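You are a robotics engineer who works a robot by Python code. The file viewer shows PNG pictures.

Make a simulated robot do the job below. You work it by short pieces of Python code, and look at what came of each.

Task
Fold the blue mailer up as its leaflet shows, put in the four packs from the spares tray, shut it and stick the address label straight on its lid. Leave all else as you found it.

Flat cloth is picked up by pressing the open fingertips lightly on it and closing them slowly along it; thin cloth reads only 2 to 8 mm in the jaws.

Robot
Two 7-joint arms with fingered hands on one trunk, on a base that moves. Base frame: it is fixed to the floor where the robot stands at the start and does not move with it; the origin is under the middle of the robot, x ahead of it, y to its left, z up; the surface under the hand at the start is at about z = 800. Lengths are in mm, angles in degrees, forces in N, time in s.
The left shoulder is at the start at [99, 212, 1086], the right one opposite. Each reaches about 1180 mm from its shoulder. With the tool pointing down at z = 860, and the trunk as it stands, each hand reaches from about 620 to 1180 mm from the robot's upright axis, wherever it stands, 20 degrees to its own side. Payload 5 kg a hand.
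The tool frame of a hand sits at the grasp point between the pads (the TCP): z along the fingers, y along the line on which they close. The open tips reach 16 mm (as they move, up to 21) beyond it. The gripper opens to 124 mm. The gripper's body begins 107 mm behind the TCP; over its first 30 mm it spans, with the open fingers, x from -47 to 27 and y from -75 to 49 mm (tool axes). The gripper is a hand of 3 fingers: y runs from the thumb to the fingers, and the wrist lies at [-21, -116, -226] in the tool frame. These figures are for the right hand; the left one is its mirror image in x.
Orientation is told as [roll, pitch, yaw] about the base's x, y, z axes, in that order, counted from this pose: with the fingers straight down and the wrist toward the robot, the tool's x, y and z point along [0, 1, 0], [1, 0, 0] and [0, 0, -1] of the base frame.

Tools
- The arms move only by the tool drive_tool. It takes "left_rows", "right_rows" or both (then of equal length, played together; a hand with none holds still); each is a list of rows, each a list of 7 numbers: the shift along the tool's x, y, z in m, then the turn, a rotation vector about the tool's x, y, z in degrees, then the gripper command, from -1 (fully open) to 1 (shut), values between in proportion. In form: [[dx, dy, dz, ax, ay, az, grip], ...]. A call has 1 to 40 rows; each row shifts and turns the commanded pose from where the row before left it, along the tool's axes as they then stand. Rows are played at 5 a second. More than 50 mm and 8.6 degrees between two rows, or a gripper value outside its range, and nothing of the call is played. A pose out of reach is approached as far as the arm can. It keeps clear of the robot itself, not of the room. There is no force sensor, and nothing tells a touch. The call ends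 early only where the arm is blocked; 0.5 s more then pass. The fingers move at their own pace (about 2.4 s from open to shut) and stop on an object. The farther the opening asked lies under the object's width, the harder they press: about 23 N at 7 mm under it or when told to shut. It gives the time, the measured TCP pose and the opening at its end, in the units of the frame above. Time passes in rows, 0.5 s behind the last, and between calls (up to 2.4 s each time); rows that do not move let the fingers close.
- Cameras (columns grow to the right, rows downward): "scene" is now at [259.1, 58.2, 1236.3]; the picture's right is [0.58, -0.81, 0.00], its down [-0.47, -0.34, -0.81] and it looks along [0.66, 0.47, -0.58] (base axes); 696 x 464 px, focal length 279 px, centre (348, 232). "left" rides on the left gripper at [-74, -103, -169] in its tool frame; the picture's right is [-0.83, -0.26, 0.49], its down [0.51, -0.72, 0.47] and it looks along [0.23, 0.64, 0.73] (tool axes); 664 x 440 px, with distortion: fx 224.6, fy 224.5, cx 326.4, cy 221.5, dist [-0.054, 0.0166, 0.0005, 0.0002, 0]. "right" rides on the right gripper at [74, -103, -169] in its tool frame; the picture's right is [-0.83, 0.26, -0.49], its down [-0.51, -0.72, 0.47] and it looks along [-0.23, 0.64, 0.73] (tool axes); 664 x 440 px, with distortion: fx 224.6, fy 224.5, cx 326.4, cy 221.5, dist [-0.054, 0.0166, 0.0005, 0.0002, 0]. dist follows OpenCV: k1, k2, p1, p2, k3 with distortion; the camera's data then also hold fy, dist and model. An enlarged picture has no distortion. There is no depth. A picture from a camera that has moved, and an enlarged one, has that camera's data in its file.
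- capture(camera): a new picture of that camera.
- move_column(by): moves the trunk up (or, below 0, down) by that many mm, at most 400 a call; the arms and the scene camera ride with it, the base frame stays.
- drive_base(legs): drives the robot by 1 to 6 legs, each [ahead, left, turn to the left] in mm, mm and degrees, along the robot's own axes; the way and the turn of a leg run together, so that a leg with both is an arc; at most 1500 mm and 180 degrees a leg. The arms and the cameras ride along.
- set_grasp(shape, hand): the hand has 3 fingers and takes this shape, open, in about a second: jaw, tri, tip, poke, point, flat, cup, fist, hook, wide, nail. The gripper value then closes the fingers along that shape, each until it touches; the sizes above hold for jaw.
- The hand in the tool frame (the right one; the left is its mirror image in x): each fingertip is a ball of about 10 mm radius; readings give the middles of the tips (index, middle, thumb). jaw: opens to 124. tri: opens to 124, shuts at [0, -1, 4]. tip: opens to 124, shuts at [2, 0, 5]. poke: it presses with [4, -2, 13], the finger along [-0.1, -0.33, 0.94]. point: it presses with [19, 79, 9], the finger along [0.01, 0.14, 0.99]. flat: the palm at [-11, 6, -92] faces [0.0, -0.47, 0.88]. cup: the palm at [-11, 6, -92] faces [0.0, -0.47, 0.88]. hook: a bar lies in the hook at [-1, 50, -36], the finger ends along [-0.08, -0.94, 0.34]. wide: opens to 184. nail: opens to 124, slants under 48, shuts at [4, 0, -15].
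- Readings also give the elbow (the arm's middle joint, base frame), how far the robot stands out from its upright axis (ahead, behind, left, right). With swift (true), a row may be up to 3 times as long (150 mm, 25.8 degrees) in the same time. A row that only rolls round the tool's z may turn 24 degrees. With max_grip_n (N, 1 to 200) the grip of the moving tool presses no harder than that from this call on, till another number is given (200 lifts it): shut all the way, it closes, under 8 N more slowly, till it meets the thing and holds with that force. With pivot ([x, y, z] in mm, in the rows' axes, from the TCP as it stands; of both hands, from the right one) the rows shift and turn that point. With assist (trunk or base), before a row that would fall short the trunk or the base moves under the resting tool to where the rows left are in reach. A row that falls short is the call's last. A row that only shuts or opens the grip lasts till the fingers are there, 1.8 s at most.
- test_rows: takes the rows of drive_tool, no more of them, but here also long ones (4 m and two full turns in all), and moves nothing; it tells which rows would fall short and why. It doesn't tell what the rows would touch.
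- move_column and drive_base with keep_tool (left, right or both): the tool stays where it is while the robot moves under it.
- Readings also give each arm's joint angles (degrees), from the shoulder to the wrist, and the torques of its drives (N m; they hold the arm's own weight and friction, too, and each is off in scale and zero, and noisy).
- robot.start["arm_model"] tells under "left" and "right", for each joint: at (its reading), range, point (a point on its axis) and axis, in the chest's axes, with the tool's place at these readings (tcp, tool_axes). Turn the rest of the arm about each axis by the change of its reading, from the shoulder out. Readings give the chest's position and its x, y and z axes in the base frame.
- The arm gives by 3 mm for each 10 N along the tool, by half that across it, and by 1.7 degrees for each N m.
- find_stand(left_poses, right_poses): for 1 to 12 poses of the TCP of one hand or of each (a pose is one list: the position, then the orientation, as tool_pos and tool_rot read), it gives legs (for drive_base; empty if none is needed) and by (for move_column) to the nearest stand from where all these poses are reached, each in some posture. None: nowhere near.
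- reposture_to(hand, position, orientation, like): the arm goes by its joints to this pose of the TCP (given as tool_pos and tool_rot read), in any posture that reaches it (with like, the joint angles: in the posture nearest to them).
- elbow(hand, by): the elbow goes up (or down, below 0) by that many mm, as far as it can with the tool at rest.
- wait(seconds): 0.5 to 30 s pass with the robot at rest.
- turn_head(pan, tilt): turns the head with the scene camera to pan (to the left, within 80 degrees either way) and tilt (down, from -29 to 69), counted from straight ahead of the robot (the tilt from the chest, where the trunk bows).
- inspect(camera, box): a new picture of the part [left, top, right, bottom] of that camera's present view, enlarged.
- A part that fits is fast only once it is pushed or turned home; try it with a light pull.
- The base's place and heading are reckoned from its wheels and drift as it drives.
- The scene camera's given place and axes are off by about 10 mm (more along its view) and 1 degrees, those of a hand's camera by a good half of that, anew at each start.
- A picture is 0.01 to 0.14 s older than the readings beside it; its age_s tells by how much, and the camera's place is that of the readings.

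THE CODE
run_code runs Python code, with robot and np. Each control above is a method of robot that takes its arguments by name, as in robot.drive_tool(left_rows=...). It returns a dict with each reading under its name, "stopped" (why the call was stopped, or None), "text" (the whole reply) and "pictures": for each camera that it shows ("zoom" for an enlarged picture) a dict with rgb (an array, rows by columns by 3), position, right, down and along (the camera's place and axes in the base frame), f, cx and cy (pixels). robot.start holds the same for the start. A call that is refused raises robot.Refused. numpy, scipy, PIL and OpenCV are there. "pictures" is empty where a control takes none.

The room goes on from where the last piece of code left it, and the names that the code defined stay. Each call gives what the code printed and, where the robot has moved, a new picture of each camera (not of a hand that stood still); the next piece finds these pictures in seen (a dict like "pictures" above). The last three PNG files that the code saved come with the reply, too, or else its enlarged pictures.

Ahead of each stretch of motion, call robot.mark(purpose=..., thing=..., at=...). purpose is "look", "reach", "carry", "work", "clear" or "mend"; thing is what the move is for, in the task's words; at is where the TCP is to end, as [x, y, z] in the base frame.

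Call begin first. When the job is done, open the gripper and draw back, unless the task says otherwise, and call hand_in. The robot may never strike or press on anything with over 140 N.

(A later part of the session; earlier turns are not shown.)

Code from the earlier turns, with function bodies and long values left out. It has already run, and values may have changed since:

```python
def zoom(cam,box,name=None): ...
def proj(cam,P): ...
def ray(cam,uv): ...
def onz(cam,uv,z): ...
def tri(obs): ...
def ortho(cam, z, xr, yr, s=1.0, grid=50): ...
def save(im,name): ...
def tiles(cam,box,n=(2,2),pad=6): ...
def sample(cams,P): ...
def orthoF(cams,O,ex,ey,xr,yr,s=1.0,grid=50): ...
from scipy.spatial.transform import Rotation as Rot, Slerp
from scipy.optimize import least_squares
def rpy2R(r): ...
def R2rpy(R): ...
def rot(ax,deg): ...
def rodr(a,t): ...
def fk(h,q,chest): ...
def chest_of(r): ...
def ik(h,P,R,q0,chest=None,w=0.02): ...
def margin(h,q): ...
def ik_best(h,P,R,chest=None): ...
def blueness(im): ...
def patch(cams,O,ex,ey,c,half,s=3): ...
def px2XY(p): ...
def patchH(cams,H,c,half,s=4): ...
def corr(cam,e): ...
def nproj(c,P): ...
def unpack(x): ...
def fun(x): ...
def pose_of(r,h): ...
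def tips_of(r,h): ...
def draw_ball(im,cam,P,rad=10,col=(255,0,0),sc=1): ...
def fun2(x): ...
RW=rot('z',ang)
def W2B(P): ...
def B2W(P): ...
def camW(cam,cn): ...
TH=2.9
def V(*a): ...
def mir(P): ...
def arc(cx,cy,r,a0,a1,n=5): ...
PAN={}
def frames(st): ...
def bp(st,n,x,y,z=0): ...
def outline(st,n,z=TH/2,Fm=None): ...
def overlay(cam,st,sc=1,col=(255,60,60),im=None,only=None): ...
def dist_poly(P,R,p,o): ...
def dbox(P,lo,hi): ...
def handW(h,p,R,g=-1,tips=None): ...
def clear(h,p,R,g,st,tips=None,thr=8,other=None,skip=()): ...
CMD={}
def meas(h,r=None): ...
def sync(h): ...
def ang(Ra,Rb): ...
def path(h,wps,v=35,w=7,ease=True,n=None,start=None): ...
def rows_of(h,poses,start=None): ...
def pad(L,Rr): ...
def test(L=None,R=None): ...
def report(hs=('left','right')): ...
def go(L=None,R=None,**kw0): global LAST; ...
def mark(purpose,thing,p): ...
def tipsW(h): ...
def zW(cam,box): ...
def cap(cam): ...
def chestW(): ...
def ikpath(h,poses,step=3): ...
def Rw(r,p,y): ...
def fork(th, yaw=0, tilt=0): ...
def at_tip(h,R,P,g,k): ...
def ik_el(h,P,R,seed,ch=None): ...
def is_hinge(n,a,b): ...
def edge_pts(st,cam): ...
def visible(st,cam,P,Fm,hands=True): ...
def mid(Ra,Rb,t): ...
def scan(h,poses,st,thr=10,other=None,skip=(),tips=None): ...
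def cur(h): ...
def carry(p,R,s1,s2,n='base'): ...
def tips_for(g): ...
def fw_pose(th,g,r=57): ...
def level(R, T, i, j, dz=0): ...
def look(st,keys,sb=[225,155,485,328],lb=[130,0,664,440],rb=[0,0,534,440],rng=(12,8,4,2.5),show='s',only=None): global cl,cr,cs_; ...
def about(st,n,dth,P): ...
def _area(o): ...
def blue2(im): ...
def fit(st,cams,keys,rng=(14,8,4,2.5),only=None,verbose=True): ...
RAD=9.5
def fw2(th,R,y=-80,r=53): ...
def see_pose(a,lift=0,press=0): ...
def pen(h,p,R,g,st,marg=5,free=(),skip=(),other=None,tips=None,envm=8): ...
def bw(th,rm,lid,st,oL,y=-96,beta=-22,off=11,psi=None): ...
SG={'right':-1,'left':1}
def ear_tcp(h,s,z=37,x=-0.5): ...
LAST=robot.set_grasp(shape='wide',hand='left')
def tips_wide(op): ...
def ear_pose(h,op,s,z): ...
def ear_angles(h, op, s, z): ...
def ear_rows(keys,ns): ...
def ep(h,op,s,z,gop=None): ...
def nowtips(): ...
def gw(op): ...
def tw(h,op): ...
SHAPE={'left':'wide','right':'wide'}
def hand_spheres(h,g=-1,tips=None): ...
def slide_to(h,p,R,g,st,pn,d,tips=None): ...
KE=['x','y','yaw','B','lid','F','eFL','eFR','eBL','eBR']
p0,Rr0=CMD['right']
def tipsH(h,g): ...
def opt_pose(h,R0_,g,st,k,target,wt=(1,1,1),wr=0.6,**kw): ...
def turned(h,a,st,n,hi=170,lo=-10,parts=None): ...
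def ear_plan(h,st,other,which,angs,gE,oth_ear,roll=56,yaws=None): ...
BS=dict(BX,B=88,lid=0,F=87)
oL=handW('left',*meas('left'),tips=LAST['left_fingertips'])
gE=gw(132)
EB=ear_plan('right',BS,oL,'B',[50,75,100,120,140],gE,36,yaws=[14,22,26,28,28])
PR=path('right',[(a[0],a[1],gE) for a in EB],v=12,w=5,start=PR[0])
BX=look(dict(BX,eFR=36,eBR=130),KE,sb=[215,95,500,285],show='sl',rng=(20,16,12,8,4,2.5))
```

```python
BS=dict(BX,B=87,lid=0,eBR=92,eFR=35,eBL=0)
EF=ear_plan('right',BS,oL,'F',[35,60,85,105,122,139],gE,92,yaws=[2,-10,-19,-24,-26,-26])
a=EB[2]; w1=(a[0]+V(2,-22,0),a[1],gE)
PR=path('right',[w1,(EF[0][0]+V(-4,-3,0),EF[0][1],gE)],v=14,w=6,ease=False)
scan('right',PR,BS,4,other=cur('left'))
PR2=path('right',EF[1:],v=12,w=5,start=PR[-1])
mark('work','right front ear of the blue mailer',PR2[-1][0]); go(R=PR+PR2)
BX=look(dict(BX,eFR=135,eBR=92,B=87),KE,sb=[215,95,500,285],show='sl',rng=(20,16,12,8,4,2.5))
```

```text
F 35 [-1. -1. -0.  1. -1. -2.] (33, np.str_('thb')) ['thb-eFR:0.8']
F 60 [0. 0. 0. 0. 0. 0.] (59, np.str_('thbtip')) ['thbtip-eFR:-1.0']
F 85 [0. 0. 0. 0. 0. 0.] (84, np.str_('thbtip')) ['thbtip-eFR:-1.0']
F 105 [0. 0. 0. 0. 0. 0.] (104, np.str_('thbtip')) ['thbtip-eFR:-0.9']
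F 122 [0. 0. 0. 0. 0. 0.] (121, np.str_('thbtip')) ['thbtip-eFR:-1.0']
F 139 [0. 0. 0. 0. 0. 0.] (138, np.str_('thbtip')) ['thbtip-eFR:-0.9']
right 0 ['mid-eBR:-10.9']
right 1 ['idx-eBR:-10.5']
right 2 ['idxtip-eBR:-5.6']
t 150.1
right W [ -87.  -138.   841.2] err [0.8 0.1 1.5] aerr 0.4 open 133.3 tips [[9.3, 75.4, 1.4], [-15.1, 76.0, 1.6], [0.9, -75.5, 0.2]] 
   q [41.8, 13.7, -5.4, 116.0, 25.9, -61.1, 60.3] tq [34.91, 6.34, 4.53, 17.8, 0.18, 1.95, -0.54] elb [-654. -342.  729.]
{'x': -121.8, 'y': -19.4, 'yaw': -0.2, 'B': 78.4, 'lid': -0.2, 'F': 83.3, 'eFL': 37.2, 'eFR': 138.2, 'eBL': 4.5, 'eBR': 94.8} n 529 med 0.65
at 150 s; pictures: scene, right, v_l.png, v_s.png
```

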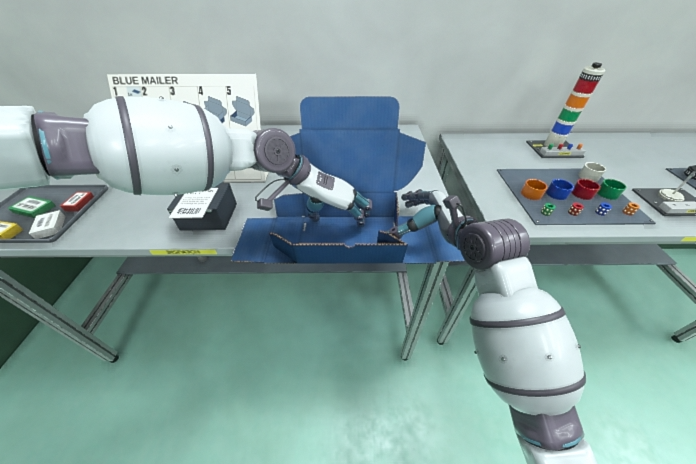

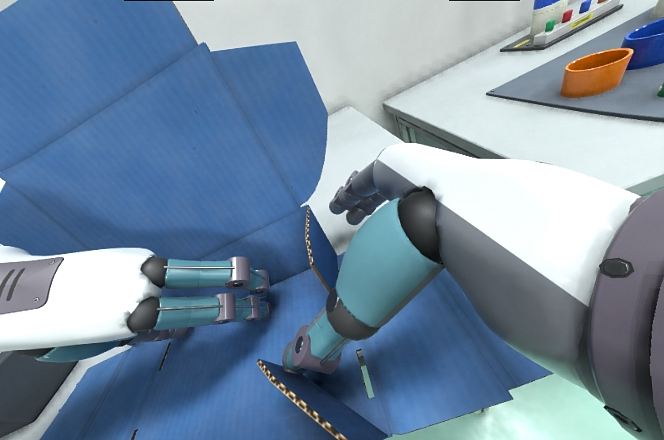

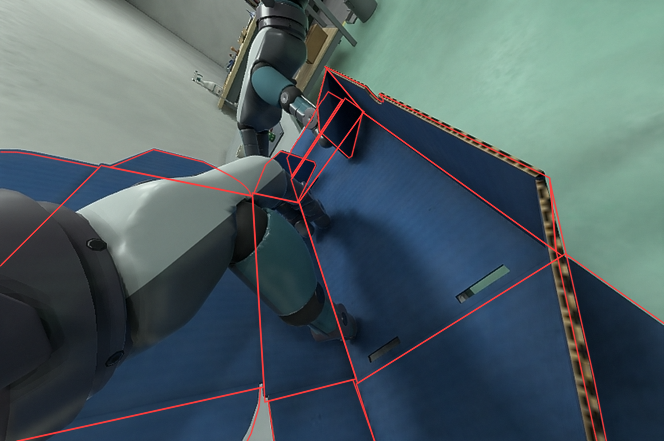

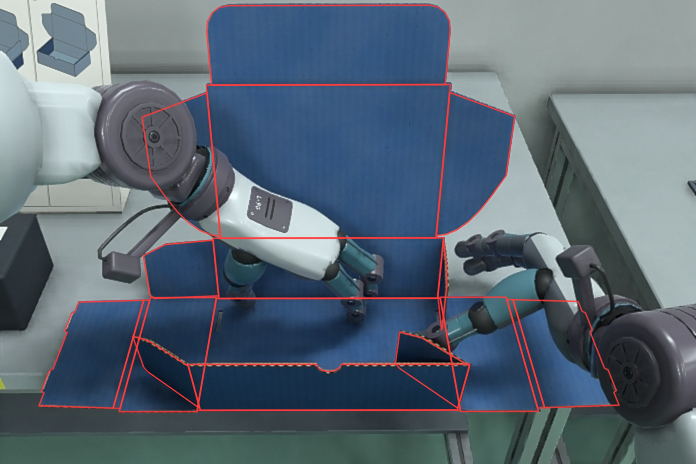

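```python
BS=dict(BX,B=82,lid=0,F=86,eBR=93,eFR=93,eBL=0,eFL=37)
gHr=gw(64); THr=tipsH('right',gHr)
RHr=level(rot('y',-20)@Rw(0,0,90),THr,2,0,0.5)
pHr=bp(BS,'base',28,-92,TH/2+RAD)-RHr@THr[2]; print(pHr+THr@RHr.T)
oR=handW('right',pHr,RHr,gHr)
EBl=ear_plan('left',BS,oR,'B',[0,25,50,75,100,120,139],gE,37,yaws=[16,16,18,22,26,28,28])
EFl=ear_plan('left',dict(BS,eBL=92),oR,'F',[37,60,85,105,122,138],gE,92,yaws=[2,-10,-19,-24,-26,-26])
pR0,RR0=CMD['right']; pL0,RL0=CMD['left']
a=EF[2]
PR=path('right',[(a[0]+V(2,-22,6),a[1],gE),(V(-120,-195,900),mid(a[1],RHr,0.2),gw(100)),(pHr+V(-6,-45,105),mid(a[1],RHr,0.65),gw(70)),(pHr+V(0,-3,55),mid(a[1],RHr,0.95),gHr),(pHr+V(0,0,6),RHr,gHr)],v=26,w=7.5)
b=EBl[0]
PL=path('left',[(pL0+V(-14,4,45),RL0,gw(100)),(pL0+V(-62,70,108),mid(RL0,b[1],0.35),gw(105)),(V(-135,205,905),mid(RL0,b[1],0.8),gw(125)),(b[0]+V(2,50,16),b[1],gE),(b[0]+V(4,0,0),b[1],gE)],v=26,w=7.5)
print(len(PL),len(PR))
PLs=cur('left')*3+PL
scan('right',PR[3:],BS,8,other=PLs[3:]); scan('left',PL[1:],BS,10)
ikpath('right',PR,5); ikpath('left',PL+path('left',EBl[1:]+[EBl[4]]+EFl,v=12,w=5,start=PL[-1]),4)
```

```text
[[-102.25  -27.4   814.17]
 [ -78.38  -27.72  821.68]
 [ -94.12 -111.5   814.67]]
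B 0 [ 4.  0.  0.  3.  3. -3.] (-2, np.str_('idx')) ['palm-disp:4.8', 'idx-eBL:1.4']
B 25 [ 0. -0.  0.  3.  1.  0.] (25, np.str_('idxtip')) ['palm-disp:4.8', 'idxtip-eBL:-1.0']
B 50 [0. 0. 0. 0. 0. 0.] (49, np.str_('idxtip')) ['idxtip-eBL:-1.0']
B 75 [0. 0. 0. 0. 0. 0.] (74, np.str_('idxtip')) ['idxtip-eBL:-1.0']
B 100 [0. 0. 0. 0. 0. 0.] (99, np.str_('idxtip')) ['idxtip-eBL:-0.9']
B 120 [0. 0. 0. 0. 0. 0.] (119, np.str_('idxtip')) ['idxtip-eBL:-1.0']
B 139 [-1.  1.  0.  1.  0.  3.] (136, np.str_('idxtip')) ['idxtip-eBL:1.0']
F 37 [-1.  1. -0. -1. -1.  1.] (35, np.str_('thb')) ['thbtip-eFL:0.6']
F 60 [0. 0. 0. 0. 0. 0.] (59, np.str_('thbtip')) ['thbtip-eFL:-1.0']
F 85 [0. 0. 0. 0. 0. 0.] (84, np.str_('thbtip')) ['thbtip-eFL:-1.0']
F 105 [0. 0. 0. 0. 0. 0.] (104, np.str_('thbtip')) ['thbtip-eFL:-1.0']
F 122 [0. 0. 0. 0. 0. 0.] (121, np.str_('thbtip')) ['thbtip-eFL:-1.0']
F 138 [0. 0. 0. 0. 0. 0.] (137, np.str_('thbtip')) ['thbtip-eFL:-1.0']
21 22
right 18 ['thbtip-table:7.4', 'thbtip-base:4.5']
left 16 ['mid-disp:8.7', 'palm-label:8.7']
left 17 ['palm-disp:-2.2', 'palm-label:2.5', 'idxtip-eBL:9.9']
left 18 ['palm-disp:0.7', 'palm-label:7.1', 'idx-eBL:6.0']
left 19 ['palm-disp:4.8', 'idx-eBL:5.4']
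0 [ 42.  15.  -5. 115.  29. -61.  59.] e 0.0 m 29 elb [-653. -353.  732.]
5 [ 46.  30.  -4. 115.  55. -62.  37.] e 0.0 m 29 elb [-636. -466.  784.]
10 [ 58.  34. -14. 111.  67. -65.   5.] e 0.0 m 33 elb [-563. -493.  838.]
15 [ 71.  32. -27. 105.  71. -73. -24.] e 0.0 m 39 elb [-487. -472.  882.]
20 [ 74.  31. -38. 101.  68. -74. -51.] e 0.0 m 41 elb [-470. -456.  886.]
21 [ 73.  31. -38. 101.  68. -74. -52.] e 0.0 m 41 elb [-473. -456.  883.]
0 [-57. 142.  70.  94. 112. -32. -62.] e 0.0 m 5 elb [-384.  463. 1181.]
4 [-51. 135.  71. 101. 117. -35. -50.] e 0.0 m 12 elb [-420.  507. 1218.]
8 [-51. 127.  72. 101. 129. -37. -38.] e 0.0 m 15 elb [-465.  552. 1209.]
12 [-55. 120.  72.  97. 142. -40. -29.] e 0.0 m 11 elb [-515.  591. 1185.]
16 [-61. 118.  72.  88. 154. -40. -19.] e 0.0 m 5 elb [-525.  598. 1160.]
20 [-64. 123.  72.  86. 157. -35. -17.] e 0.0 m 2 elb [-494.  575. 1142.]
24 [-65. 117.  72.  96. 157. -26. -18.] e 0.0 m 1 elb [-533.  601. 1141.]
28 [-65. 119.  70.  97. 162. -32. -26.] e 0.0 m 1 elb [-520.  593. 1140.]
32 [-63. 123.  69.  97. 161. -28. -23.] e 0.0 m 3 elb [-492.  574. 1143.]
36 [-65. 119.  70.  97. 163. -29. -26.] e 0.1 m 1 elb [-519.  592. 1139.]
40 [-65. 118.  69. 102. 163.  -7. -18.] e 1.5 m 1 elb [-531.  600. 1139.]
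44 [-53. 123.  53. 109. 163.  20.  -3.] e 0.0 m 1 elb [-498.  580. 1184.]
48 [-41. 136.  35. 115. 163.  40.  16.] e 0.0 m 1 elb [-429.  510. 1259.]
49 [-41. 137.  34. 116. 163.  41.  16.] e 0.0 m 1 elb [-426.  505. 1263.]
at 150 s; pictures: none, as the robot has not moved
```

```python
ch=chestW(); qn=np.array(LAST['left_joint angles'])
def ikline(h,q,P,R,n=10):
    p0,R0_,_,_=fk(h,q,ch); sl=Slerp([0,1],Rot.from_matrix([R0_,R]))
    for t in np.linspace(0,1,n+1)[1:]: q,e=ik(h,p0*(1-t)+np.array(P)*t,sl(t).as_matrix(),q,ch)
    return q,e
q1,_=ikline('left',qn,pL0+V(-62,70,115),mid(RL0,b[1],0.35))
res=[]
for Pa in [(-220,220,950),(-280,280,960),(-330,330,960),(-380,330,950),(-300,400,980)]:
  for Ra in [Rw(-50,0,0),Rw(-40,-25,-20),Rw(-30,-40,-30),Rw(-20,0,-40)]:
    qa,e=ikline('left',q1,Pa,Ra,6)
    for Pb in [(-230,250,950),(-300,300,960)]:
      for seed in ([50,30,-5,110,60,-70,25],[45,55,-15,120,70,-55,25]):
        qb,e2=ik('left',V(*Pb),Rw(-50,0,-12),np.array(seed,float),ch,w=0.05)
        T=np.array([fk('left',qa*(1-t)+qb*t,ch)[0] for t in np.linspace(0,1,11)])
        d=T[-1]-T[0]; u=np.clip((T-T[0])@d/(d@d+1e-9),0,1); dev=np.linalg.norm(T-T[0]-u[:,None]*d,axis=1).max()
        Ltot=np.linalg.norm(np.diff(T,axis=0),axis=1).sum()+np.linalg.norm(V(*Pa)-V(-130,80,935))+np.linalg.norm(V(*Pb)-V(-110,210,870))
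        res.append((dev,Ltot,T[:,2].min()-min(T[0,2],T[-1,2]),Pa,R2rpy(Ra).round(),Pb,qa.round(),qb.round(),e+e2))
for r_ in sorted([r for r in res if r[0]<230],key=lambda r:r[1])[:10]: print(r_)
print('best dev',sorted(res,key=lambda r:r[0])[:3])
```

```text
(np.float64(15.930785986209992), np.float64(493.7614538533804), np.float64(-0.7392702023751099), (-280, 280, 960), array([-30., -40., -30.]), (-230, 250, 950), array([ -5.,  79.,  22., 121., 163., -27., -69.]), array([ 41.,  57.,  -1., 115.,  96., -63.,  27.]), np.float64(0.07463249031202157))
(np.float64(32.23350679809786), np.float64(534.7885773599528), np.float64(-2.9106769329187046), (-280, 280, 960), array([-30., -40., -30.]), (-230, 250, 950), array([ -5.,  79.,  22., 121., 163., -27., -69.]), array([ 44.,  37.,  11., 115.,  84., -83.,  27.]), np.float64(0.06782880962505691))
(np.float64(95.37643560400417), np.float64(546.1714360454368), np.float64(-9.290846291952903), (-220, 220, 950), array([-50.,   0.,   0.]), (-230, 250, 950), array([-27., 100.,  41., 123., 100., -14.,  47.]), array([ 41.,  57.,  -1., 115.,  96., -63.,  27.]), np.float64(0.06044011638121877))
(np.float64(36.67131171480794), np.float64(572.5215528283511), np.float64(0.0), (-280, 280, 960), array([-30., -40., -30.]), (-300, 300, 960), array([ -5.,  79.,  22., 121., 163., -27., -69.]), array([ 27.,  53.,  19., 120.,  99., -71.,  24.]), np.float64(0.08678277644957376))
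(np.float64(74.40130993918886), np.float64(598.190327218279), np.float64(-11.346517561408973), (-280, 280, 960), array([-50.,   0.,   0.]), (-230, 250, 950), array([-42.,  85.,  62., 126., 109., -25.,  32.]), array([ 41.,  57.,  -1., 115.,  96., -63.,  27.]), np.float64(0.03596504328614426))
(np.float64(56.88684736343252), np.float64(600.2971672223365), np.float64(0.0), (-220, 220, 950), array([-50.,   0.,   0.]), (-300, 300, 960), array([-27., 100.,  41., 123., 100., -14.,  47.]), array([ 27.,  53.,  19., 120.,  99., -71.,  24.]), np.float64(0.07259040251877096))
(np.float64(47.82987775567435), np.float64(604.3763891344798), np.float64(0.0), (-280, 280, 960), array([-30., -40., -30.]), (-300, 300, 960), array([ -5.,  79.,  22., 121., 163., -27., -69.]), array([ 35.,  38.,  24., 120.,  90., -89.,  26.]), np.float64(0.07566346251413228))
(np.float64(119.8381744468155), np.float64(609.083522881464), np.float64(-4.245770217377185), (-220, 220, 950), array([-30., -40., -30.]), (-230, 250, 950), array([-65.,  97.,  80., 120., 163., -14., -64.]), array([ 41.,  57.,  -1., 115.,  96., -63.,  27.]), np.float64(25.5676998419877))
(np.float64(121.82420547871203), np.float64(611.1816767671914), np.float64(-5.323181942888823), (-220, 220, 950), array([-40., -25., -20.]), (-230, 250, 950), array([-65.,  97.,  79., 119., 157., -15., -43.]), array([ 41.,  57.,  -1., 115.,  96., -63.,  27.]), np.float64(0.037255820934576286))
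(np.float64(73.30492281542097), np.float64(613.4355240505831), np.float64(-7.192219426092606), (-280, 280, 960), array([-40., -25., -20.]), (-230, 250, 950), array([-58.,  87.,  72., 122., 159., -22., -47.]), array([ 41.,  57.,  -1., 115.,  96., -63.,  27.]), np.float64(0.03222358987118707))
best dev [(np.float64(13.088516369063061), np.float64(691.1740317780435), np.float64(0.0), (-380, 330, 950), array([-30., -40., -30.]), (-300, 300, 960), array([-38.,  68.,  53., 126., 163., -36., -73.]), array([ 27.,  53.,  19., 120.,  99., -71.,  24.]), np.float64(0.04220320780949596)), (np.float64(15.930785986209992), np.float64(493.7614538533804), np.float64(-0.7392702023751099), (-280, 280, 960), array([-30., -40., -30.]), (-230, 250, 950), array([ -5.,  79.,  22., 121., 163., -27., -69.]), array([ 41.,  57.,  -1., 115.,  96., -63.,  27.]), np.float64(0.07463249031202157)), (np.float64(17.998816612150563), np.float64(702.1373618470227), np.float64(0.0), (-380, 330, 950), array([-40., -25., -20.]), (-300, 300, 960), array([-52.,  71.,  66., 127., 155., -32., -49.]), array([ 27.,  53.,  19., 120.,  99., -71.,  24.]), np.float64(0.040663263725046125))]
at 150 s; pictures: none, as the robot has not moved
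```

```python
Rst=Rw(-45,-12,-8)
PL=path('left',[(pL0+V(-14,4,45),RL0,gw(100)),(pL0+V(-66,70,112),mid(RL0,Rst,0.4),gw(105)),(V(-235,235,960),Rst,gE)],v=28,w=7.5)
PLs=cur('left')*2+PL
PRs=PR+[(pHr+V(0,0,-1),RHr,gHr),(pHr+V(0,0,-5),RHr,gHr)]
scan('right',PR[3:],BS,8,other=PLs[3:]); scan('left',PL[1:],BS,10); ikpath('left',PL,4)
mark('reach','base of the blue mailer',PRs[-1][0]); go(PLs,PRs); print(tipsW('right'))
BX=look(BS,KE,sb=[215,95,500,285],show='s',rng=(16,12,8,4,2.5))
```

```text
right 18 ['thbtip-table:7.4', 'thbtip-base:4.5']
0 [-57. 142.  70.  94. 112. -32. -62.] e 0.0 m 5 elb [-384.  463. 1181.]
4 [-51. 133.  71. 103. 116. -31. -48.] e 0.0 m 14 elb [-429.  518. 1214.]
8 [-49. 122.  68. 110. 122. -23. -30.] e 0.0 m 17 elb [-500.  580. 1213.]
12 [-44. 108.  61. 118. 124. -16. -10.] e 0.0 m 22 elb [-606.  637. 1209.]
16 [-37.  95.  53. 124. 115. -14.  15.] e 0.0 m 20 elb [-711.  666. 1184.]
t 156.1
left W [-236.5  233.6  961.6] err [-1.5 -1.4  1.6] aerr 0.1 open 129.7 tips [[-8.7, 74.6, 2.0], [16.1, 75.3, 2.6], [0.1, -76.9, 0.2]] 
   q [-34.1, 94.5, 50.2, 124.0, 116.1, -13.8, 14.0] tq [24.2, 13.06, 19.54, 3.26, 0.21, 1.25, 0.25] elb [-709.  665. 1186.]
right W [-94.4 -69.8 820.4] err [ 0.9 -0.1  5.7] aerr 0.4 open 64.0 tips [[7.7, 40.7, 4.5], [-14.0, 41.1, 4.8], [-1.8, -43.3, 2.4]] 
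   q [73.7, 31.5, -40.3, 100.9, 68.2, -71.8, -51.4] tq [43.23, 8.08, 11.0, 9.34, 0.26, -0.25, -0.25] elb [-471. -463.  886.]
[[ -99.91  -28.83  815.19]
 [ -79.41  -28.83  822.3 ]
 [ -92.17 -113.01  817.02]]
{'x': -123.2, 'y': -20.7, 'yaw': -0.2, 'B': 76.9, 'lid': 0.8, 'F': 82.3, 'eFL': 37.5, 'eFR': 93.9, 'eBL': 1.9, 'eBR': 90.0} n 696 med 0.77
at 156 s; pictures: scene, right, left, v_s.png
```

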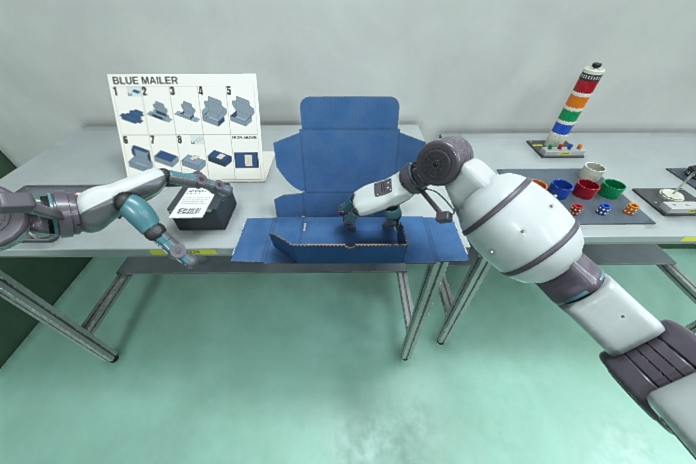

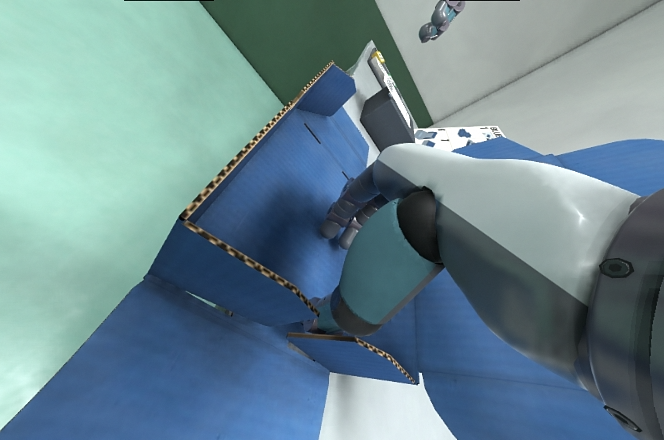

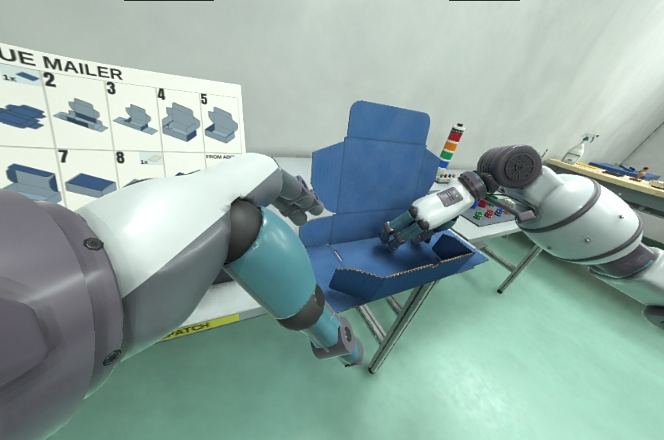

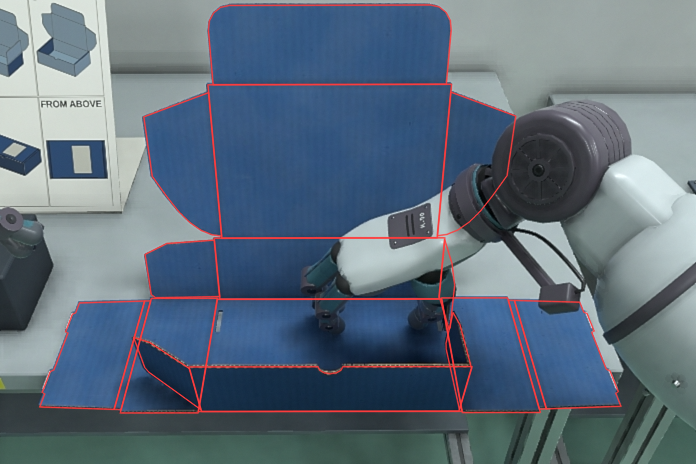

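```python
ch=chestW(); qa=np.array(LAST['left_joint angles']); BS=dict(BX)
for Pb,Rb in [((-200,245,935),Rw(-50,0,-14)),((-170,235,925),Rw(-52,0,-16)),((-235,250,950),Rw(-50,0,-12))]:
  for seed in ([45,50,-5,112,85,-65,25],[48,35,0,110,70,-72,25]):
    qb,e2=ik('left',V(*Pb),Rb,np.array(seed,float),ch,w=0.05)
    TT=[fk('left',qa*(1-t)+qb*t,ch) for t in np.linspace(0,1,9)]
    print(Pb,qb.round(),round(e2,1)); print('  ',[tuple(int(v) for v in t[0]) for t in TT]); print('  ',[clear('left',t[0],t[1],gE,BS,thr=40) for t in TT])
```

```text
(-200, 245, 935) [ 47.  50.  -3. 110.  93. -69.  24.] 0.0
   [(-236, 234, 960), (-238, 288, 964), (-243, 330, 963), (-248, 357, 955), (-249, 366, 944), (-244, 358, 933), (-233, 333, 925), (-217, 294, 925), (-200, 244, 934)]
   [[], [], [], [], [], [], ['midtip-label:35.6'], ['mid-label:34.1'], []]
(-200, 245, 935) [ 47.  38.   6. 110.  85. -81.  24.] 0.0
   [(-236, 234, 960), (-240, 298, 968), (-249, 347, 967), (-257, 378, 957), (-260, 389, 943), (-255, 379, 928), (-241, 350, 918), (-221, 303, 919), (-199, 244, 934)]
   [[], [], [], [], [], [], ['midtip-label:37.1'], ['midtip-label:26.3'], []]
(-170, 235, 925) [ 52.  46.  -6. 104.  94. -70.  21.] 0.0
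   [(-236, 234, 960), (-234, 298, 964), (-237, 347, 960), (-240, 378, 950), (-238, 387, 935), (-229, 375, 920), (-213, 344, 910), (-192, 295, 911), (-170, 234, 924)]
   [[], [], [], [], [], ['midtip-label:30.5'], ['midtip-disp:32.1', 'midtip-label:11.4'], ['midtip-disp:16.2', 'mid-label:21.1'], []]
(-170, 235, 925) [ 51.  36.   3. 104.  86. -81.  21.] 0.0
   [(-236, 234, 960), (-236, 306, 967), (-242, 363, 964), (-248, 398, 952), (-249, 409, 933), (-239, 396, 915), (-221, 360, 903), (-195, 304, 905), (-170, 234, 924)]
   [[], [], [], [], [], ['midtip-label:36.5'], ['mid-disp:35.5', 'midtip-label:11.2'], ['midtip-disp:13.9', 'mid-label:10.3'], []]
(-235, 250, 950) [ 41.  52.   3. 116.  93. -67.  28.] 0.0
   [(-236, 234, 960), (-242, 279, 966), (-250, 314, 967), (-257, 337, 963), (-262, 345, 956), (-262, 339, 948), (-256, 321, 943), (-247, 290, 943), (-234, 249, 949)]
   [[], [], [], [], [], [], [], [], []]
(-235, 250, 950) [ 43.  40.  10. 116.  86. -81.  28.] 0.0
   [(-236, 234, 960), (-245, 290, 969), (-256, 332, 971), (-267, 359, 965), (-274, 369, 955), (-273, 362, 943), (-265, 337, 936), (-251, 299, 937), (-234, 249, 949)]
   [[], [], [], [], [], [], [], [], []]
at 156 s; pictures: none, as the robot has not moved
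```

```python
def repost(h,P,R,like):
    global LAST
    LAST=robot.reposture_to(hand=h,position=[float(v) for v in W2B(P)],orientation=[float(v) for v in R2rpy(RW@R)],like=[float(v) for v in like])
    CMD[h]=(np.array(P,float),R); print(LAST['stopped'],LAST['t']); report([h])
Pb=V(-235,250,962); Rb=Rw(-50,0,-12)
qb,_=ik('left',Pb,Rb,np.array([44,47,-2,114,85,-66,26.]),ch,w=0.05); print(qb)
mark('mend','left ears of the blue mailer',Pb); repost('left',Pb,Rb,qb)
```

```text
[ 41.81  50.63   4.27 116.49  92.42 -70.05  29.  ]
None 161.8
left W [-235.5  250.3  962.4] err [-0.5  0.3  0.4] aerr 0.4 open 129.8 tips [[-8.7, 74.6, 2.0], [16.1, 75.3, 2.6], [0.1, -76.9, 0.2]] 
   q [53.8, 78.1, -27.3, 116.6, 113.6, -40.3, 20.6] tq [27.44, 28.59, 19.36, 5.15, 0.7, 1.17, 0.25] elb [-709.  656. 1086.]
at 162 s; pictures: scene, left
```

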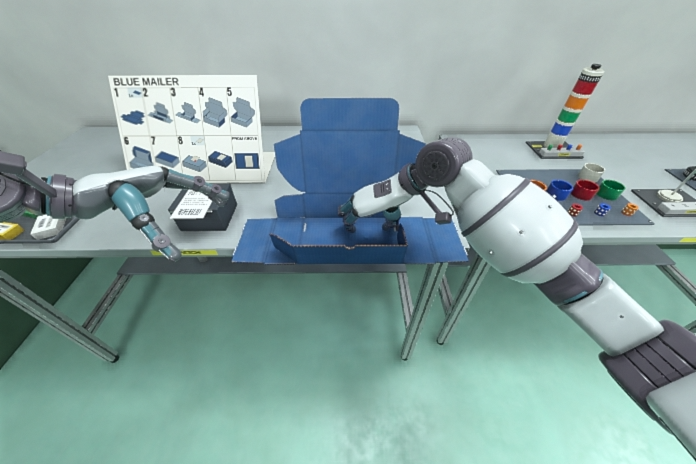

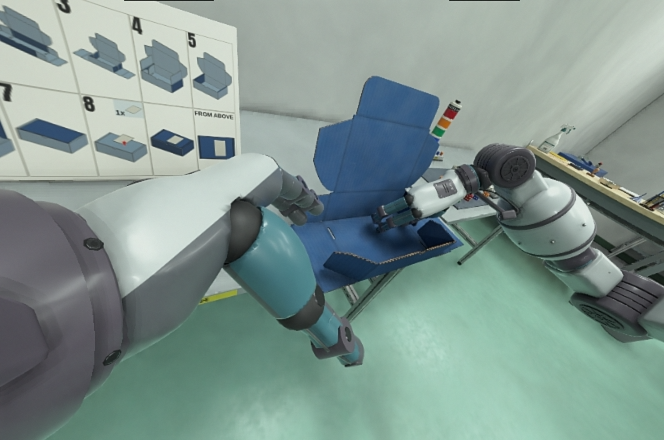

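```python
oR=handW('right',*meas('right'),tips=LAST['right_fingertips'])
E0=ear_plan('left',dict(BS,B=79),oR,'B',[0],gE,37,roll=47,yaws=[14])
EBl=E0+ear_plan('left',dict(BS,B=86),oR,'B',[25,50,75,100,120,137],gE,37,roll=52,yaws=[15,18,22,26,28,28])
EFl=ear_plan('left',dict(BS,B=80,eBL=91,F=85),oR,'F',[37,60,85,105,122,136],gE,92,roll=54,yaws=[2,-10,-19,-24,-26,-26])
b=EBl[0]
PL=path('left',[(b[0]+V(-22,44,52),mid(CMD['left'][1],b[1],0.7),gE),(b[0]+V(3,36,22),b[1],gE),(b[0]+V(3,0,0),b[1],gE)],v=24,w=6)
scan('left',PL,BS,9)
PL2=path('left',EBl[1:],v=12,w=5,start=PL[-1])
ikpath('left',PL+PL2,4); test(PL+PL2)
```

```text
B 0 [ 5.  1.  0. -0.  4. -5.] (-2, np.str_('idx')) ['idx-eBL:1.1']
B 25 [0. 0. 0. 0. 0. 0.] (24, np.str_('idxtip')) ['idxtip-eBL:-1.0']
B 50 [0. 0. 0. 0. 0. 0.] (49, np.str_('idxtip')) ['idxtip-eBL:-0.9']
B 75 [0. 0. 0. 0. 0. 0.] (74, np.str_('idxtip')) ['idxtip-eBL:-1.0']
B 100 [0. 0. 0. 0. 0. 0.] (99, np.str_('idxtip')) ['idxtip-eBL:-1.0']
B 120 [0. 0. 0. 0. 0. 0.] (119, np.str_('idxtip')) ['idxtip-eBL:-0.9']
B 137 [-1.  1.  0.  0.  0.  2.] (135, np.str_('idxtip')) ['idxtip-eBL:0.3']
F 37 [-1.  1. -0. -1. -1.  2.] (35, np.str_('thb')) ['thb-eFL:0.8']
F 60 [0. 0. 0. 0. 0. 0.] (59, np.str_('thbtip')) ['thbtip-eFL:-0.9']
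F 85 [0. 0. 0. 0. 0. 0.] (84, np.str_('thbtip')) ['thbtip-eFL:-1.0']
F 105 [0. 0. 0. 0. 0. 0.] (104, np.str_('thbtip')) ['thbtip-eFL:-1.0']
F 122 [0. 0. 0. 0. 0. 0.] (121, np.str_('thbtip')) ['thbtip-eFL:-1.0']
F 136 [0. 0. 0. 0. 0. 0.] (135, np.str_('thbtip')) ['thbtip-eFL:-1.0']
left 8 ['idxtip-eBL:7.6']
left 9 ['idx-eBL:5.2']
left 10 ['idx-eBL:4.3']
0 [ 56.  76. -28. 115. 112. -43.  21.] e 0.0 m 29 elb [-696.  650. 1074.]
4 [ 67.  62. -34. 101. 106. -53.  18.] e 0.0 m 43 elb [-615.  602. 1002.]
8 [ 72.  51. -39.  88. 103. -59.  11.] e 0.0 m 56 elb [-552.  550.  962.]
12 [ 68.  52. -38.  92. 102. -52.  13.] e 0.0 m 52 elb [-570.  552.  947.]
16 [ 63.  55. -37.  99. 104. -49.  13.] e 0.0 m 45 elb [-602.  568.  947.]
20 [ 66.  50. -39.  97. 106. -56.   8.] e 0.0 m 47 elb [-575.  545.  934.]
23 [ 67.  49. -40.  98. 103. -54.  12.] e 0.0 m 46 elb [-563.  535.  930.]
every row is in reach
left fingertips at the last pose, as now bent (base frame): [[614.0, 207.0, 849.0], [618.0, 221.0, 829.0], [468.0, 248.0, 844.0]]
at 162 s; pictures: scene
```

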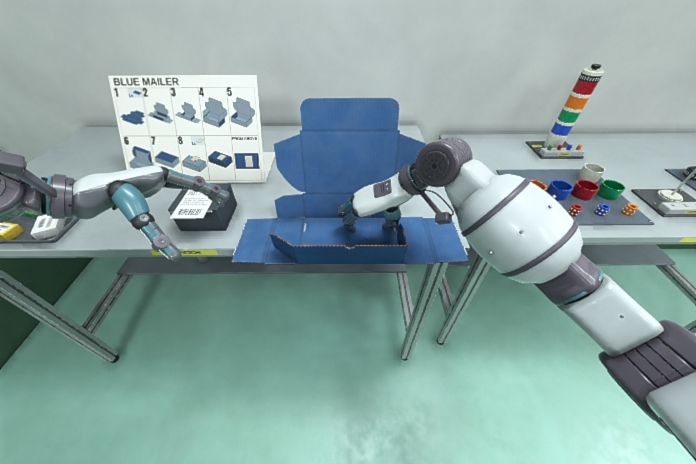

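```python
mark('work','left rear ear of the blue mailer',PL2[-1][0]); go(L=PL+PL2)
BX=look(dict(BX,eBL=133,B=80),KE,sb=[215,95,500,285],show='sr',rng=(20,16,12,8,4,2.5))
```

```text
t 167.9
left W [-153.   106.2  843. ] err [-0.2 -0.2 -0.7] aerr 0.3 open 131.2 tips [[-8.7, 75.9, 1.0], [16.1, 75.3, 2.6], [0.1, -76.9, 0.2]] 
   q [67.0, 48.7, -39.9, 98.3, 102.4, -53.8, 12.0] tq [40.22, 16.68, 18.14, 9.52, 0.91, 1.1, 0.23] elb [-562.  537.  927.]
{'x': -122.4, 'y': -20.7, 'yaw': -0.0, 'B': 84.9, 'lid': -1.4, 'F': 82.9, 'eFL': 36.9, 'eFR': 93.3, 'eBL': 136.1, 'eBR': 92.0} n 554 med 0.62
at 168 s; pictures: scene, left, v_r.png, v_s.png
```

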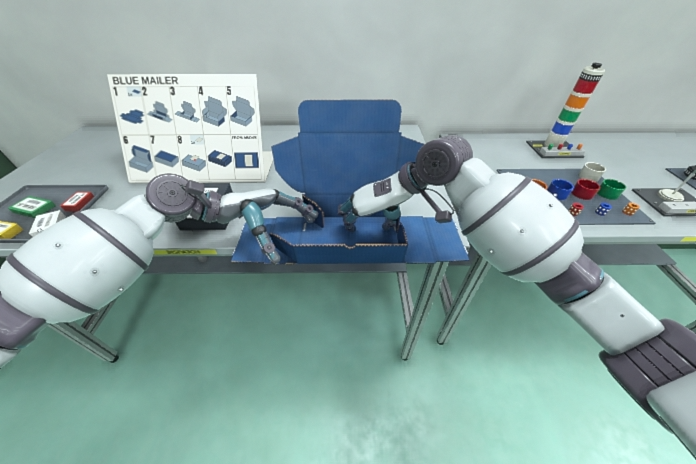

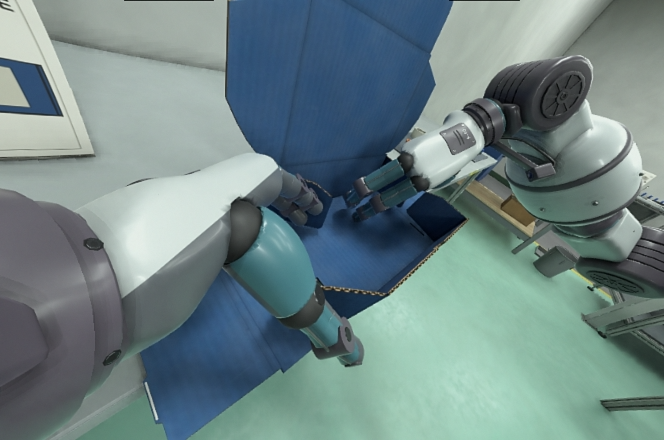

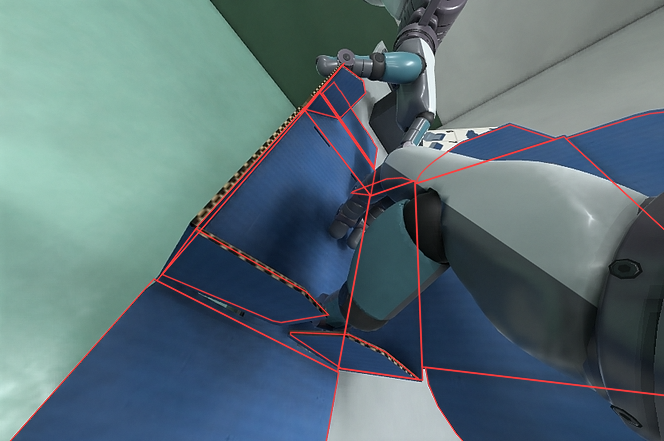

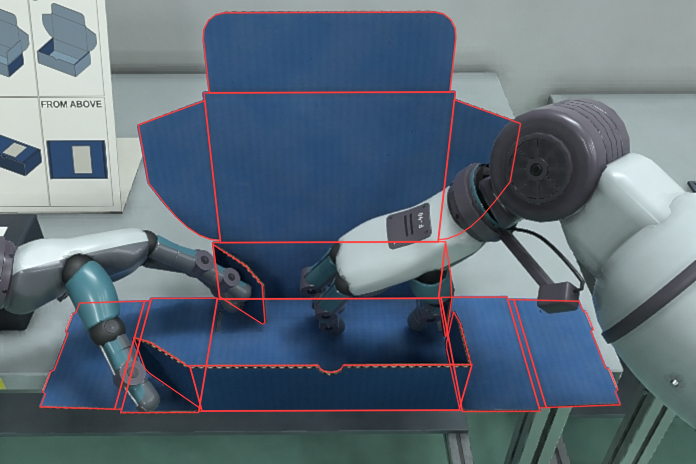

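```python
a=EBl[4]; w1=(a[0]+V(-4,26,0),a[1],gE)
PL=path('left',[(a[0]+V(-3,2,0),a[1],gE),w1,(EFl[0][0]+V(-4,3,0),EFl[0][1],gE)],v=14,w=6,ease=False)
PL2=path('left',EFl[1:],v=12,w=5,start=PL[-1])
scan('left',PL[3:],dict(BX,eBL=91),4)
mark('work','left front ear of the blue mailer',PL2[-1][0]); go(L=PL+PL2)
BX=look(dict(BX,eFL=135,eBL=91),KE,sb=[215,95,500,285],show='sr',rng=(20,16,12,8,4,2.5))
```

```text
t 172.3
left W [-88.1  99.3 841.3] err [ 0.4 -0.5 -0.4] aerr 0.3 open 131.1 tips [[-8.0, 76.2, 2.3], [16.1, 75.3, 2.6], [-1.1, -76.1, -0.3]] 
   q [53.1, 41.5, -31.7, 115.9, 24.6, -49.5, 92.8] tq [33.83, 15.13, 15.26, 11.8, -0.39, 1.42, 0.11] elb [-609.  493.  845.]
{'x': -122.5, 'y': -20.2, 'yaw': 0.0, 'B': 83.3, 'lid': -1.2, 'F': 82.8, 'eFL': 138.0, 'eFR': 92.9, 'eBL': 94.6, 'eBR': 91.6} n 531 med 0.59
at 172 s; pictures: scene, left, v_r.png, v_s.png
```

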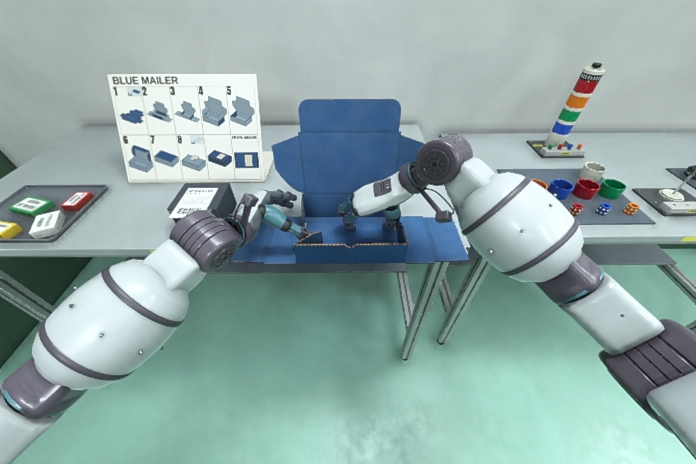

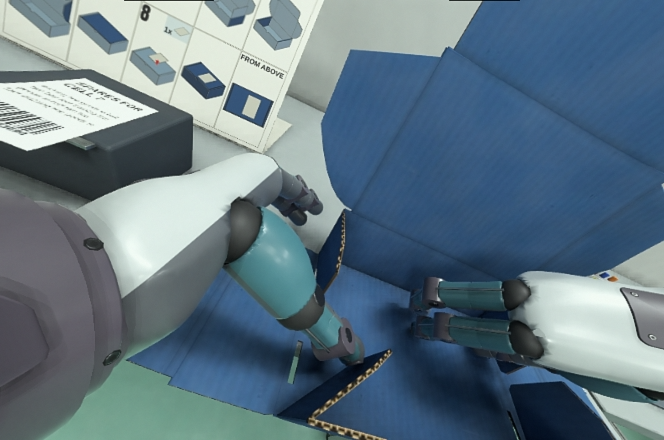

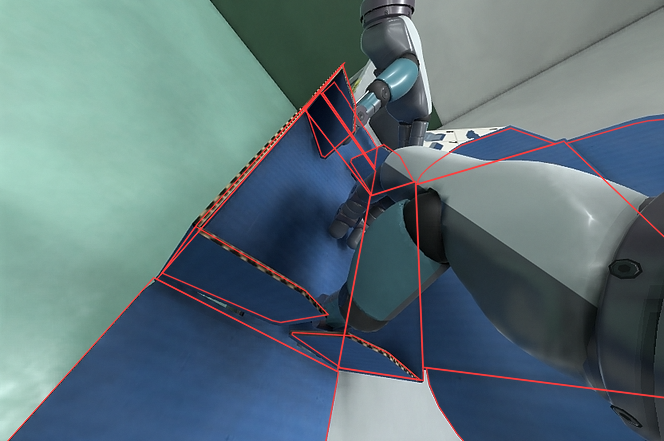

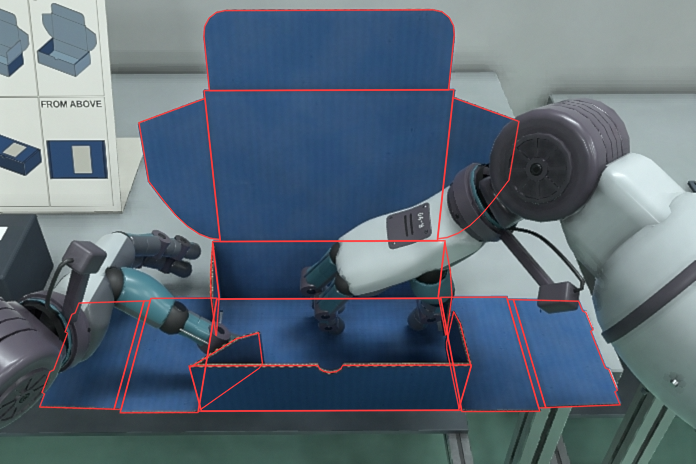

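```python
gW=gw(54)
def wing_state(st,sd,th,ga): 
    s=dict(st); s['o'+sd]=th; s['s'+sd]=ga; s['i'+sd]=ga; return s
def wing_plan(h,st,other,keys,g):
    sg=SG[h]; sd=h[0].upper(); out=[]
    for th,ga,yaw,pit,X,ri in keys:
        s=wing_state(st,sd,th,ga); R=rot('z',st['yaw']-sg*yaw)@Rw(0,-pit,0)
        tg=bp(s,'i'+sd,X,sg*(202.6+ri),-10.5)
        a,x=opt_pose(h,R,g,s,0,tg,free=[('idx','i'+sd),('mid','i'+sd)],other=other,marg=2.5,envm=7,wr=0.5)
        out.append((a,s)); print(th,ga,x.round(0),clear(h,*a,s,thr=6,other=other),(((a[0]+tipsH(h,g)@a[1].T)-frames(st)['base'][1])@frames(st)['base'][0]).round().tolist())
    return out
BS=dict(BX,eFL=93,B=83,F=83)
WK=[(0,0,20,58,-57,60),(20,4,32,57,-55,58),(40,7,50,53,-47,56),(60,8,68,48,-35,54),(78,9,83,42,-24,52),(90,11,90,36,-16,51),(90,23,90,24,-14,50),(90,35,90,11,-14,50),(90,46,90,3,-14,50),(90,57,90,0,-14,50),(90,67,90,0,-14,51)]
WL=wing_plan('left',BS,oR,WK,gW)
```

```text
0 0 [ -4.   0.  -8.  -3. -12.   1.] ['idx-iL:-0.5'] [[-61.0, 263.0, -19.0], [-52.0, 286.0, -19.0], [-82.0, 280.0, -88.0]]
20 4 [-0.  5. -4. -7. -4. -4.] ['idx-iL:0.6'] [[-55.0, 258.0, 41.0], [-39.0, 278.0, 39.0], [-79.0, 282.0, -25.0]]
40 7 [-0.  1. -1. -2. -1. -1.] ['idxtip-iL:0.8'] [[-47.0, 226.0, 90.0], [-27.0, 242.0, 89.0], [-68.0, 265.0, 30.0]]
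60 8 [0. 0. 0. 0. 0. 0.] ['idxtip-iL:-1.0'] [[-35.0, 185.0, 119.0], [-12.0, 194.0, 118.0], [-45.0, 235.0, 65.0]]
78 9 [0. 0. 0. 0. 0. 0.] ['idxtip-iL:-0.9'] [[-24.0, 144.0, 131.0], [1.0, 146.0, 130.0], [-22.0, 200.0, 82.0]]
90 11 [ 0.  0.  0.  0. -0.  1.] ['midtip-iL:-1.2'] [[-16.0, 113.0, 131.0], [9.0, 113.0, 130.0], [-7.0, 173.0, 88.0]]
90 23 [ 0.  0.  0.  0. -1.  0.] ['midtip-iL:-1.2'] [[-14.0, 92.0, 121.0], [11.0, 92.0, 121.0], [-5.0, 160.0, 92.0]]
90 35 [ 0.  0.  0.  0. -1.  0.] ['midtip-iL:-1.2'] [[-14.0, 76.0, 106.0], [11.0, 76.0, 105.0], [-5.0, 149.0, 93.0]]
90 46 [ 0. -0.  0. -0. -1. -0.] ['midtip-iL:-1.2'] [[-14.0, 68.0, 87.0], [11.0, 68.0, 86.0], [-5.0, 142.0, 84.0]]
90 57 [ 0. -0.  0. -0. -1. -0.] ['thb-oL:4.6', 'thb-sL:4.6', 'midtip-iL:-1.2'] [[-14.0, 68.0, 66.0], [11.0, 67.0, 65.0], [-5.0, 142.0, 67.0]]
90 67 [ 0. -0.  0. -0. -0. -0.] ['midtip-iL:-1.1'] [[-14.0, 73.0, 48.0], [11.0, 73.0, 47.0], [-5.0, 147.0, 49.0]]
at 172 s; pictures: none, as the robot has not moved
```

```python
gW=gw(46)
WK=[(0,0,12,68,-54,56),(20,4,27,63,-53,55),(40,7,48,55,-46,54),(60,8,68,49,-35,52),(78,9,83,43,-24,50),(90,11,90,37,-16,48),(90,23,90,25,-14,47),(90,35,90,11,-14,46),(90,46,90,2,-14,46),(90,57,90,0,-14,46),(90,67,90,0,-14,47)]
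WL=wing_plan('left',BS,oR,WK,gW)
w0=WL[0][0]; pL0,RL0=CMD['left']
pre=(w0[0]+V(0,0,-9),w0[1],gW)
PL=path('left',[(pL0+V(-6,55,6),RL0,gw(125)),(V(-170,205,862),mid(RL0,w0[1],0.4),gw(85)),(pre[0]+V(-52,0,22),mid(RL0,w0[1],0.9),gW),(pre[0]+V(-28,0,1),w0[1],gW),pre],v=24,w=7)
scan('left',PL[3:],BS,9); print(len(PL))
PL2=path('left',[a for a,s in WL[:6]],v=13,w=6,start=PL[-1]); PL3=path('left',[a for a,s in WL[6:]],v=10,w=6,start=PL2[-1])
ikpath('left',PL+PL2+PL3,4); test(PL+PL2)
```

```text
0 0 [ -3.   1.  -7.  -3. -12.   1.] ['idx-iL:-0.1'] [[-57.0, 259.0, -18.0], [-51.0, 284.0, -18.0], [-67.0, 270.0, -83.0]]
20 4 [-1.  4. -5. -7. -7. -4.] ['idx-iL:1.0'] [[-54.0, 255.0, 39.0], [-40.0, 276.0, 38.0], [-68.0, 271.0, -24.0]]
40 7 [-0.  2. -1. -2. -1. -1.] ['idxtip-iL:1.1'] [[-46.0, 225.0, 88.0], [-27.0, 241.0, 87.0], [-64.0, 258.0, 33.0]]
60 8 [0. 0. 0. 0. 0. 0.] ['idxtip-iL:-1.0'] [[-35.0, 185.0, 117.0], [-12.0, 194.0, 116.0], [-43.0, 229.0, 68.0]]
78 9 [0. 0. 0. 0. 0. 0.] ['idxtip-iL:-0.9'] [[-24.0, 144.0, 129.0], [1.0, 146.0, 128.0], [-21.0, 194.0, 84.0]]
90 11 [ 0.  0.  0.  0. -0.  1.] ['midtip-iL:-1.2'] [[-16.0, 114.0, 128.0], [9.0, 114.0, 127.0], [-7.0, 167.0, 89.0]]
90 23 [ 0.  0.  0.  0. -1.  0.] ['midtip-iL:-1.2'] [[-14.0, 94.0, 119.0], [11.0, 94.0, 119.0], [-5.0, 155.0, 92.0]]
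90 35 [ 0.  0.  0.  0. -1.  0.] ['midtip-iL:-1.2'] [[-14.0, 80.0, 104.0], [11.0, 80.0, 104.0], [-5.0, 145.0, 93.0]]
90 46 [ 0. -0.  0. -0. -1. -0.] ['midtip-iL:-1.2'] [[-14.0, 72.0, 87.0], [11.0, 72.0, 86.0], [-5.0, 138.0, 86.0]]
90 57 [ 0.  1.  1.  1. -1.  0.] ['thb-oL:2.2', 'thb-sL:2.2', 'midtip-iL:-1.3'] [[-14.0, 73.0, 68.0], [11.0, 73.0, 68.0], [-5.0, 139.0, 70.0]]
90 67 [ 0. -0.  0. -0. -0. -0.] ['thb-oL:2.5', 'thb-sL:2.5', 'midtip-iL:-1.1'] [[-14.0, 76.0, 51.0], [11.0, 76.0, 50.0], [-5.0, 142.0, 52.0]]
left 13 ['mid-iL:3.6']
left 14 ['mid-iL:3.1']
18
0 [ 53.  43. -31. 116.  25. -49.  93.] e 0.0 m 28 elb [-616.  501.  851.]
4 [ 43.  50. -24. 122.  18. -42.  92.] e 0.0 m 22 elb [-681.  549.  875.]
8 [ 24.  43. -12. 129. -15. -32.  89.] e 0.0 m 15 elb [-791.  513.  823.]
12 [ 10.  12.   8. 120. -42.   9.  73.] e 0.0 m 24 elb [-918.  297.  732.]
16 [ 18.  -2.  17. 103. -40.  38.  50.] e 0.0 m 21 elb [-853.  187.  705.]
20 [ 19.   4.  14. 106. -41.  34.  56.] e 0.0 m 27 elb [-848.  231.  706.]
24 [ 21.  28.   5. 108. -40.  31.  78.] e 0.0 m 36 elb [-821.  416.  757.]
28 [ 30.  50.  -8. 110. -43.  29.  96.] e 0.0 m 34 elb [-750.  556.  869.]
32 [ 50.  54. -22. 102. -46.  46. 105.] e 0.0 m 42 elb [-652.  570.  913.]
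36 [ 67.  48. -32.  93. -51.  64. 109.] e 0.0 m 51 elb [-557.  535.  927.]
40 [ 76.  45. -39.  91. -57.  69. 113.] e 0.0 m 46 elb [-510.  514.  946.]
44 [ 87.  44. -49.  95. -75.  73. 128.] e 0.0 m 42 elb [-465.  503.  992.]
48 [ 92.  41. -57.  96. -86.  77. 136.] e 0.0 m 36 elb [-437.  484. 1009.]
51 [ 91.  41. -57.  95. -86.  76. 133.] e 0.0 m 39 elb [-441.  483. 1001.]
every row is in reach
left fingertips at the last pose, as now bent (base frame): [[567.0, 190.0, 960.0], [591.0, 195.0, 959.0], [546.0, 311.0, 870.0]]
at 172 s; pictures: scene
```

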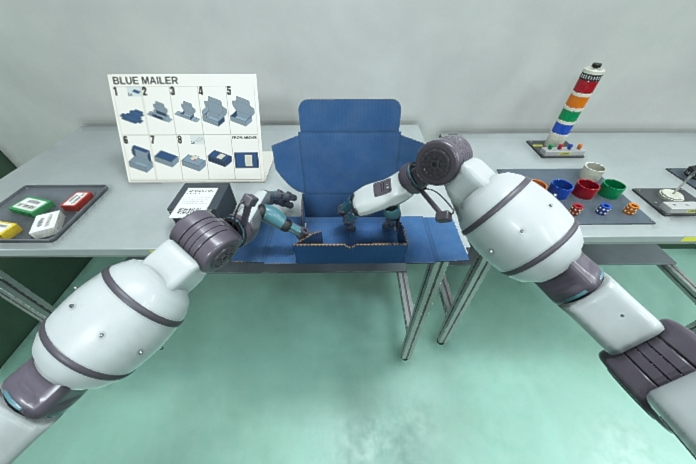

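```python
PL=path('left',[(pL0+V(-6,55,6),RL0,gw(125)),(V(-178,205,865),mid(RL0,w0[1],0.4),gw(85)),(pre[0]+V(-62,0,22),mid(RL0,w0[1],0.9),gW),(pre[0]+V(-32,0,0),w0[1],gW),pre],v=24,w=7)
scan('left',PL[3:],BS,9)
mark('reach','left side wall of the blue mailer',PL[-1][0]); go(L=PL)
BX=look(dict(BX,eFL=93),KE+['oL'],sb=[185,135,470,325],show='sl',rng=(16,12,8,4,2.5))
print(((tipsW('left')-frames(BX)['base'][1])@frames(BX)['base'][0]).round())
```

```text
left 14 ['mid-iL:3.5']
left 15 ['mid-iL:3.1']
t 177.8
left W [-186.6  250.   744.4] err [ 0.8  0.4 -0.5] aerr 0.3 open 46.4 tips [[-7.3, 32.8, 5.2], [15.4, 33.3, 4.9], [0.1, -33.9, 4.0]] 
   q [16.9, 12.9, 4.0, 101.6, -8.2, 31.7, 25.3] tq [13.0, 9.03, 5.31, 17.9, 0.46, 1.28, 0.47] elb [-858.  299.  719.]
{'x': -122.0, 'y': -21.4, 'yaw': -0.1, 'B': 85.2, 'lid': -2.7, 'F': 80.6, 'eFL': 93.5, 'eFR': 93.6, 'eBL': 94.3, 'eBR': 92.4, 'oL': 0.1} n 615 med 0.65
[[-56. 262. -28.]
 [-52. 285. -28.]
 [-67. 271. -93.]]
at 178 s; pictures: scene, left, v_l.png, v_s.png
```

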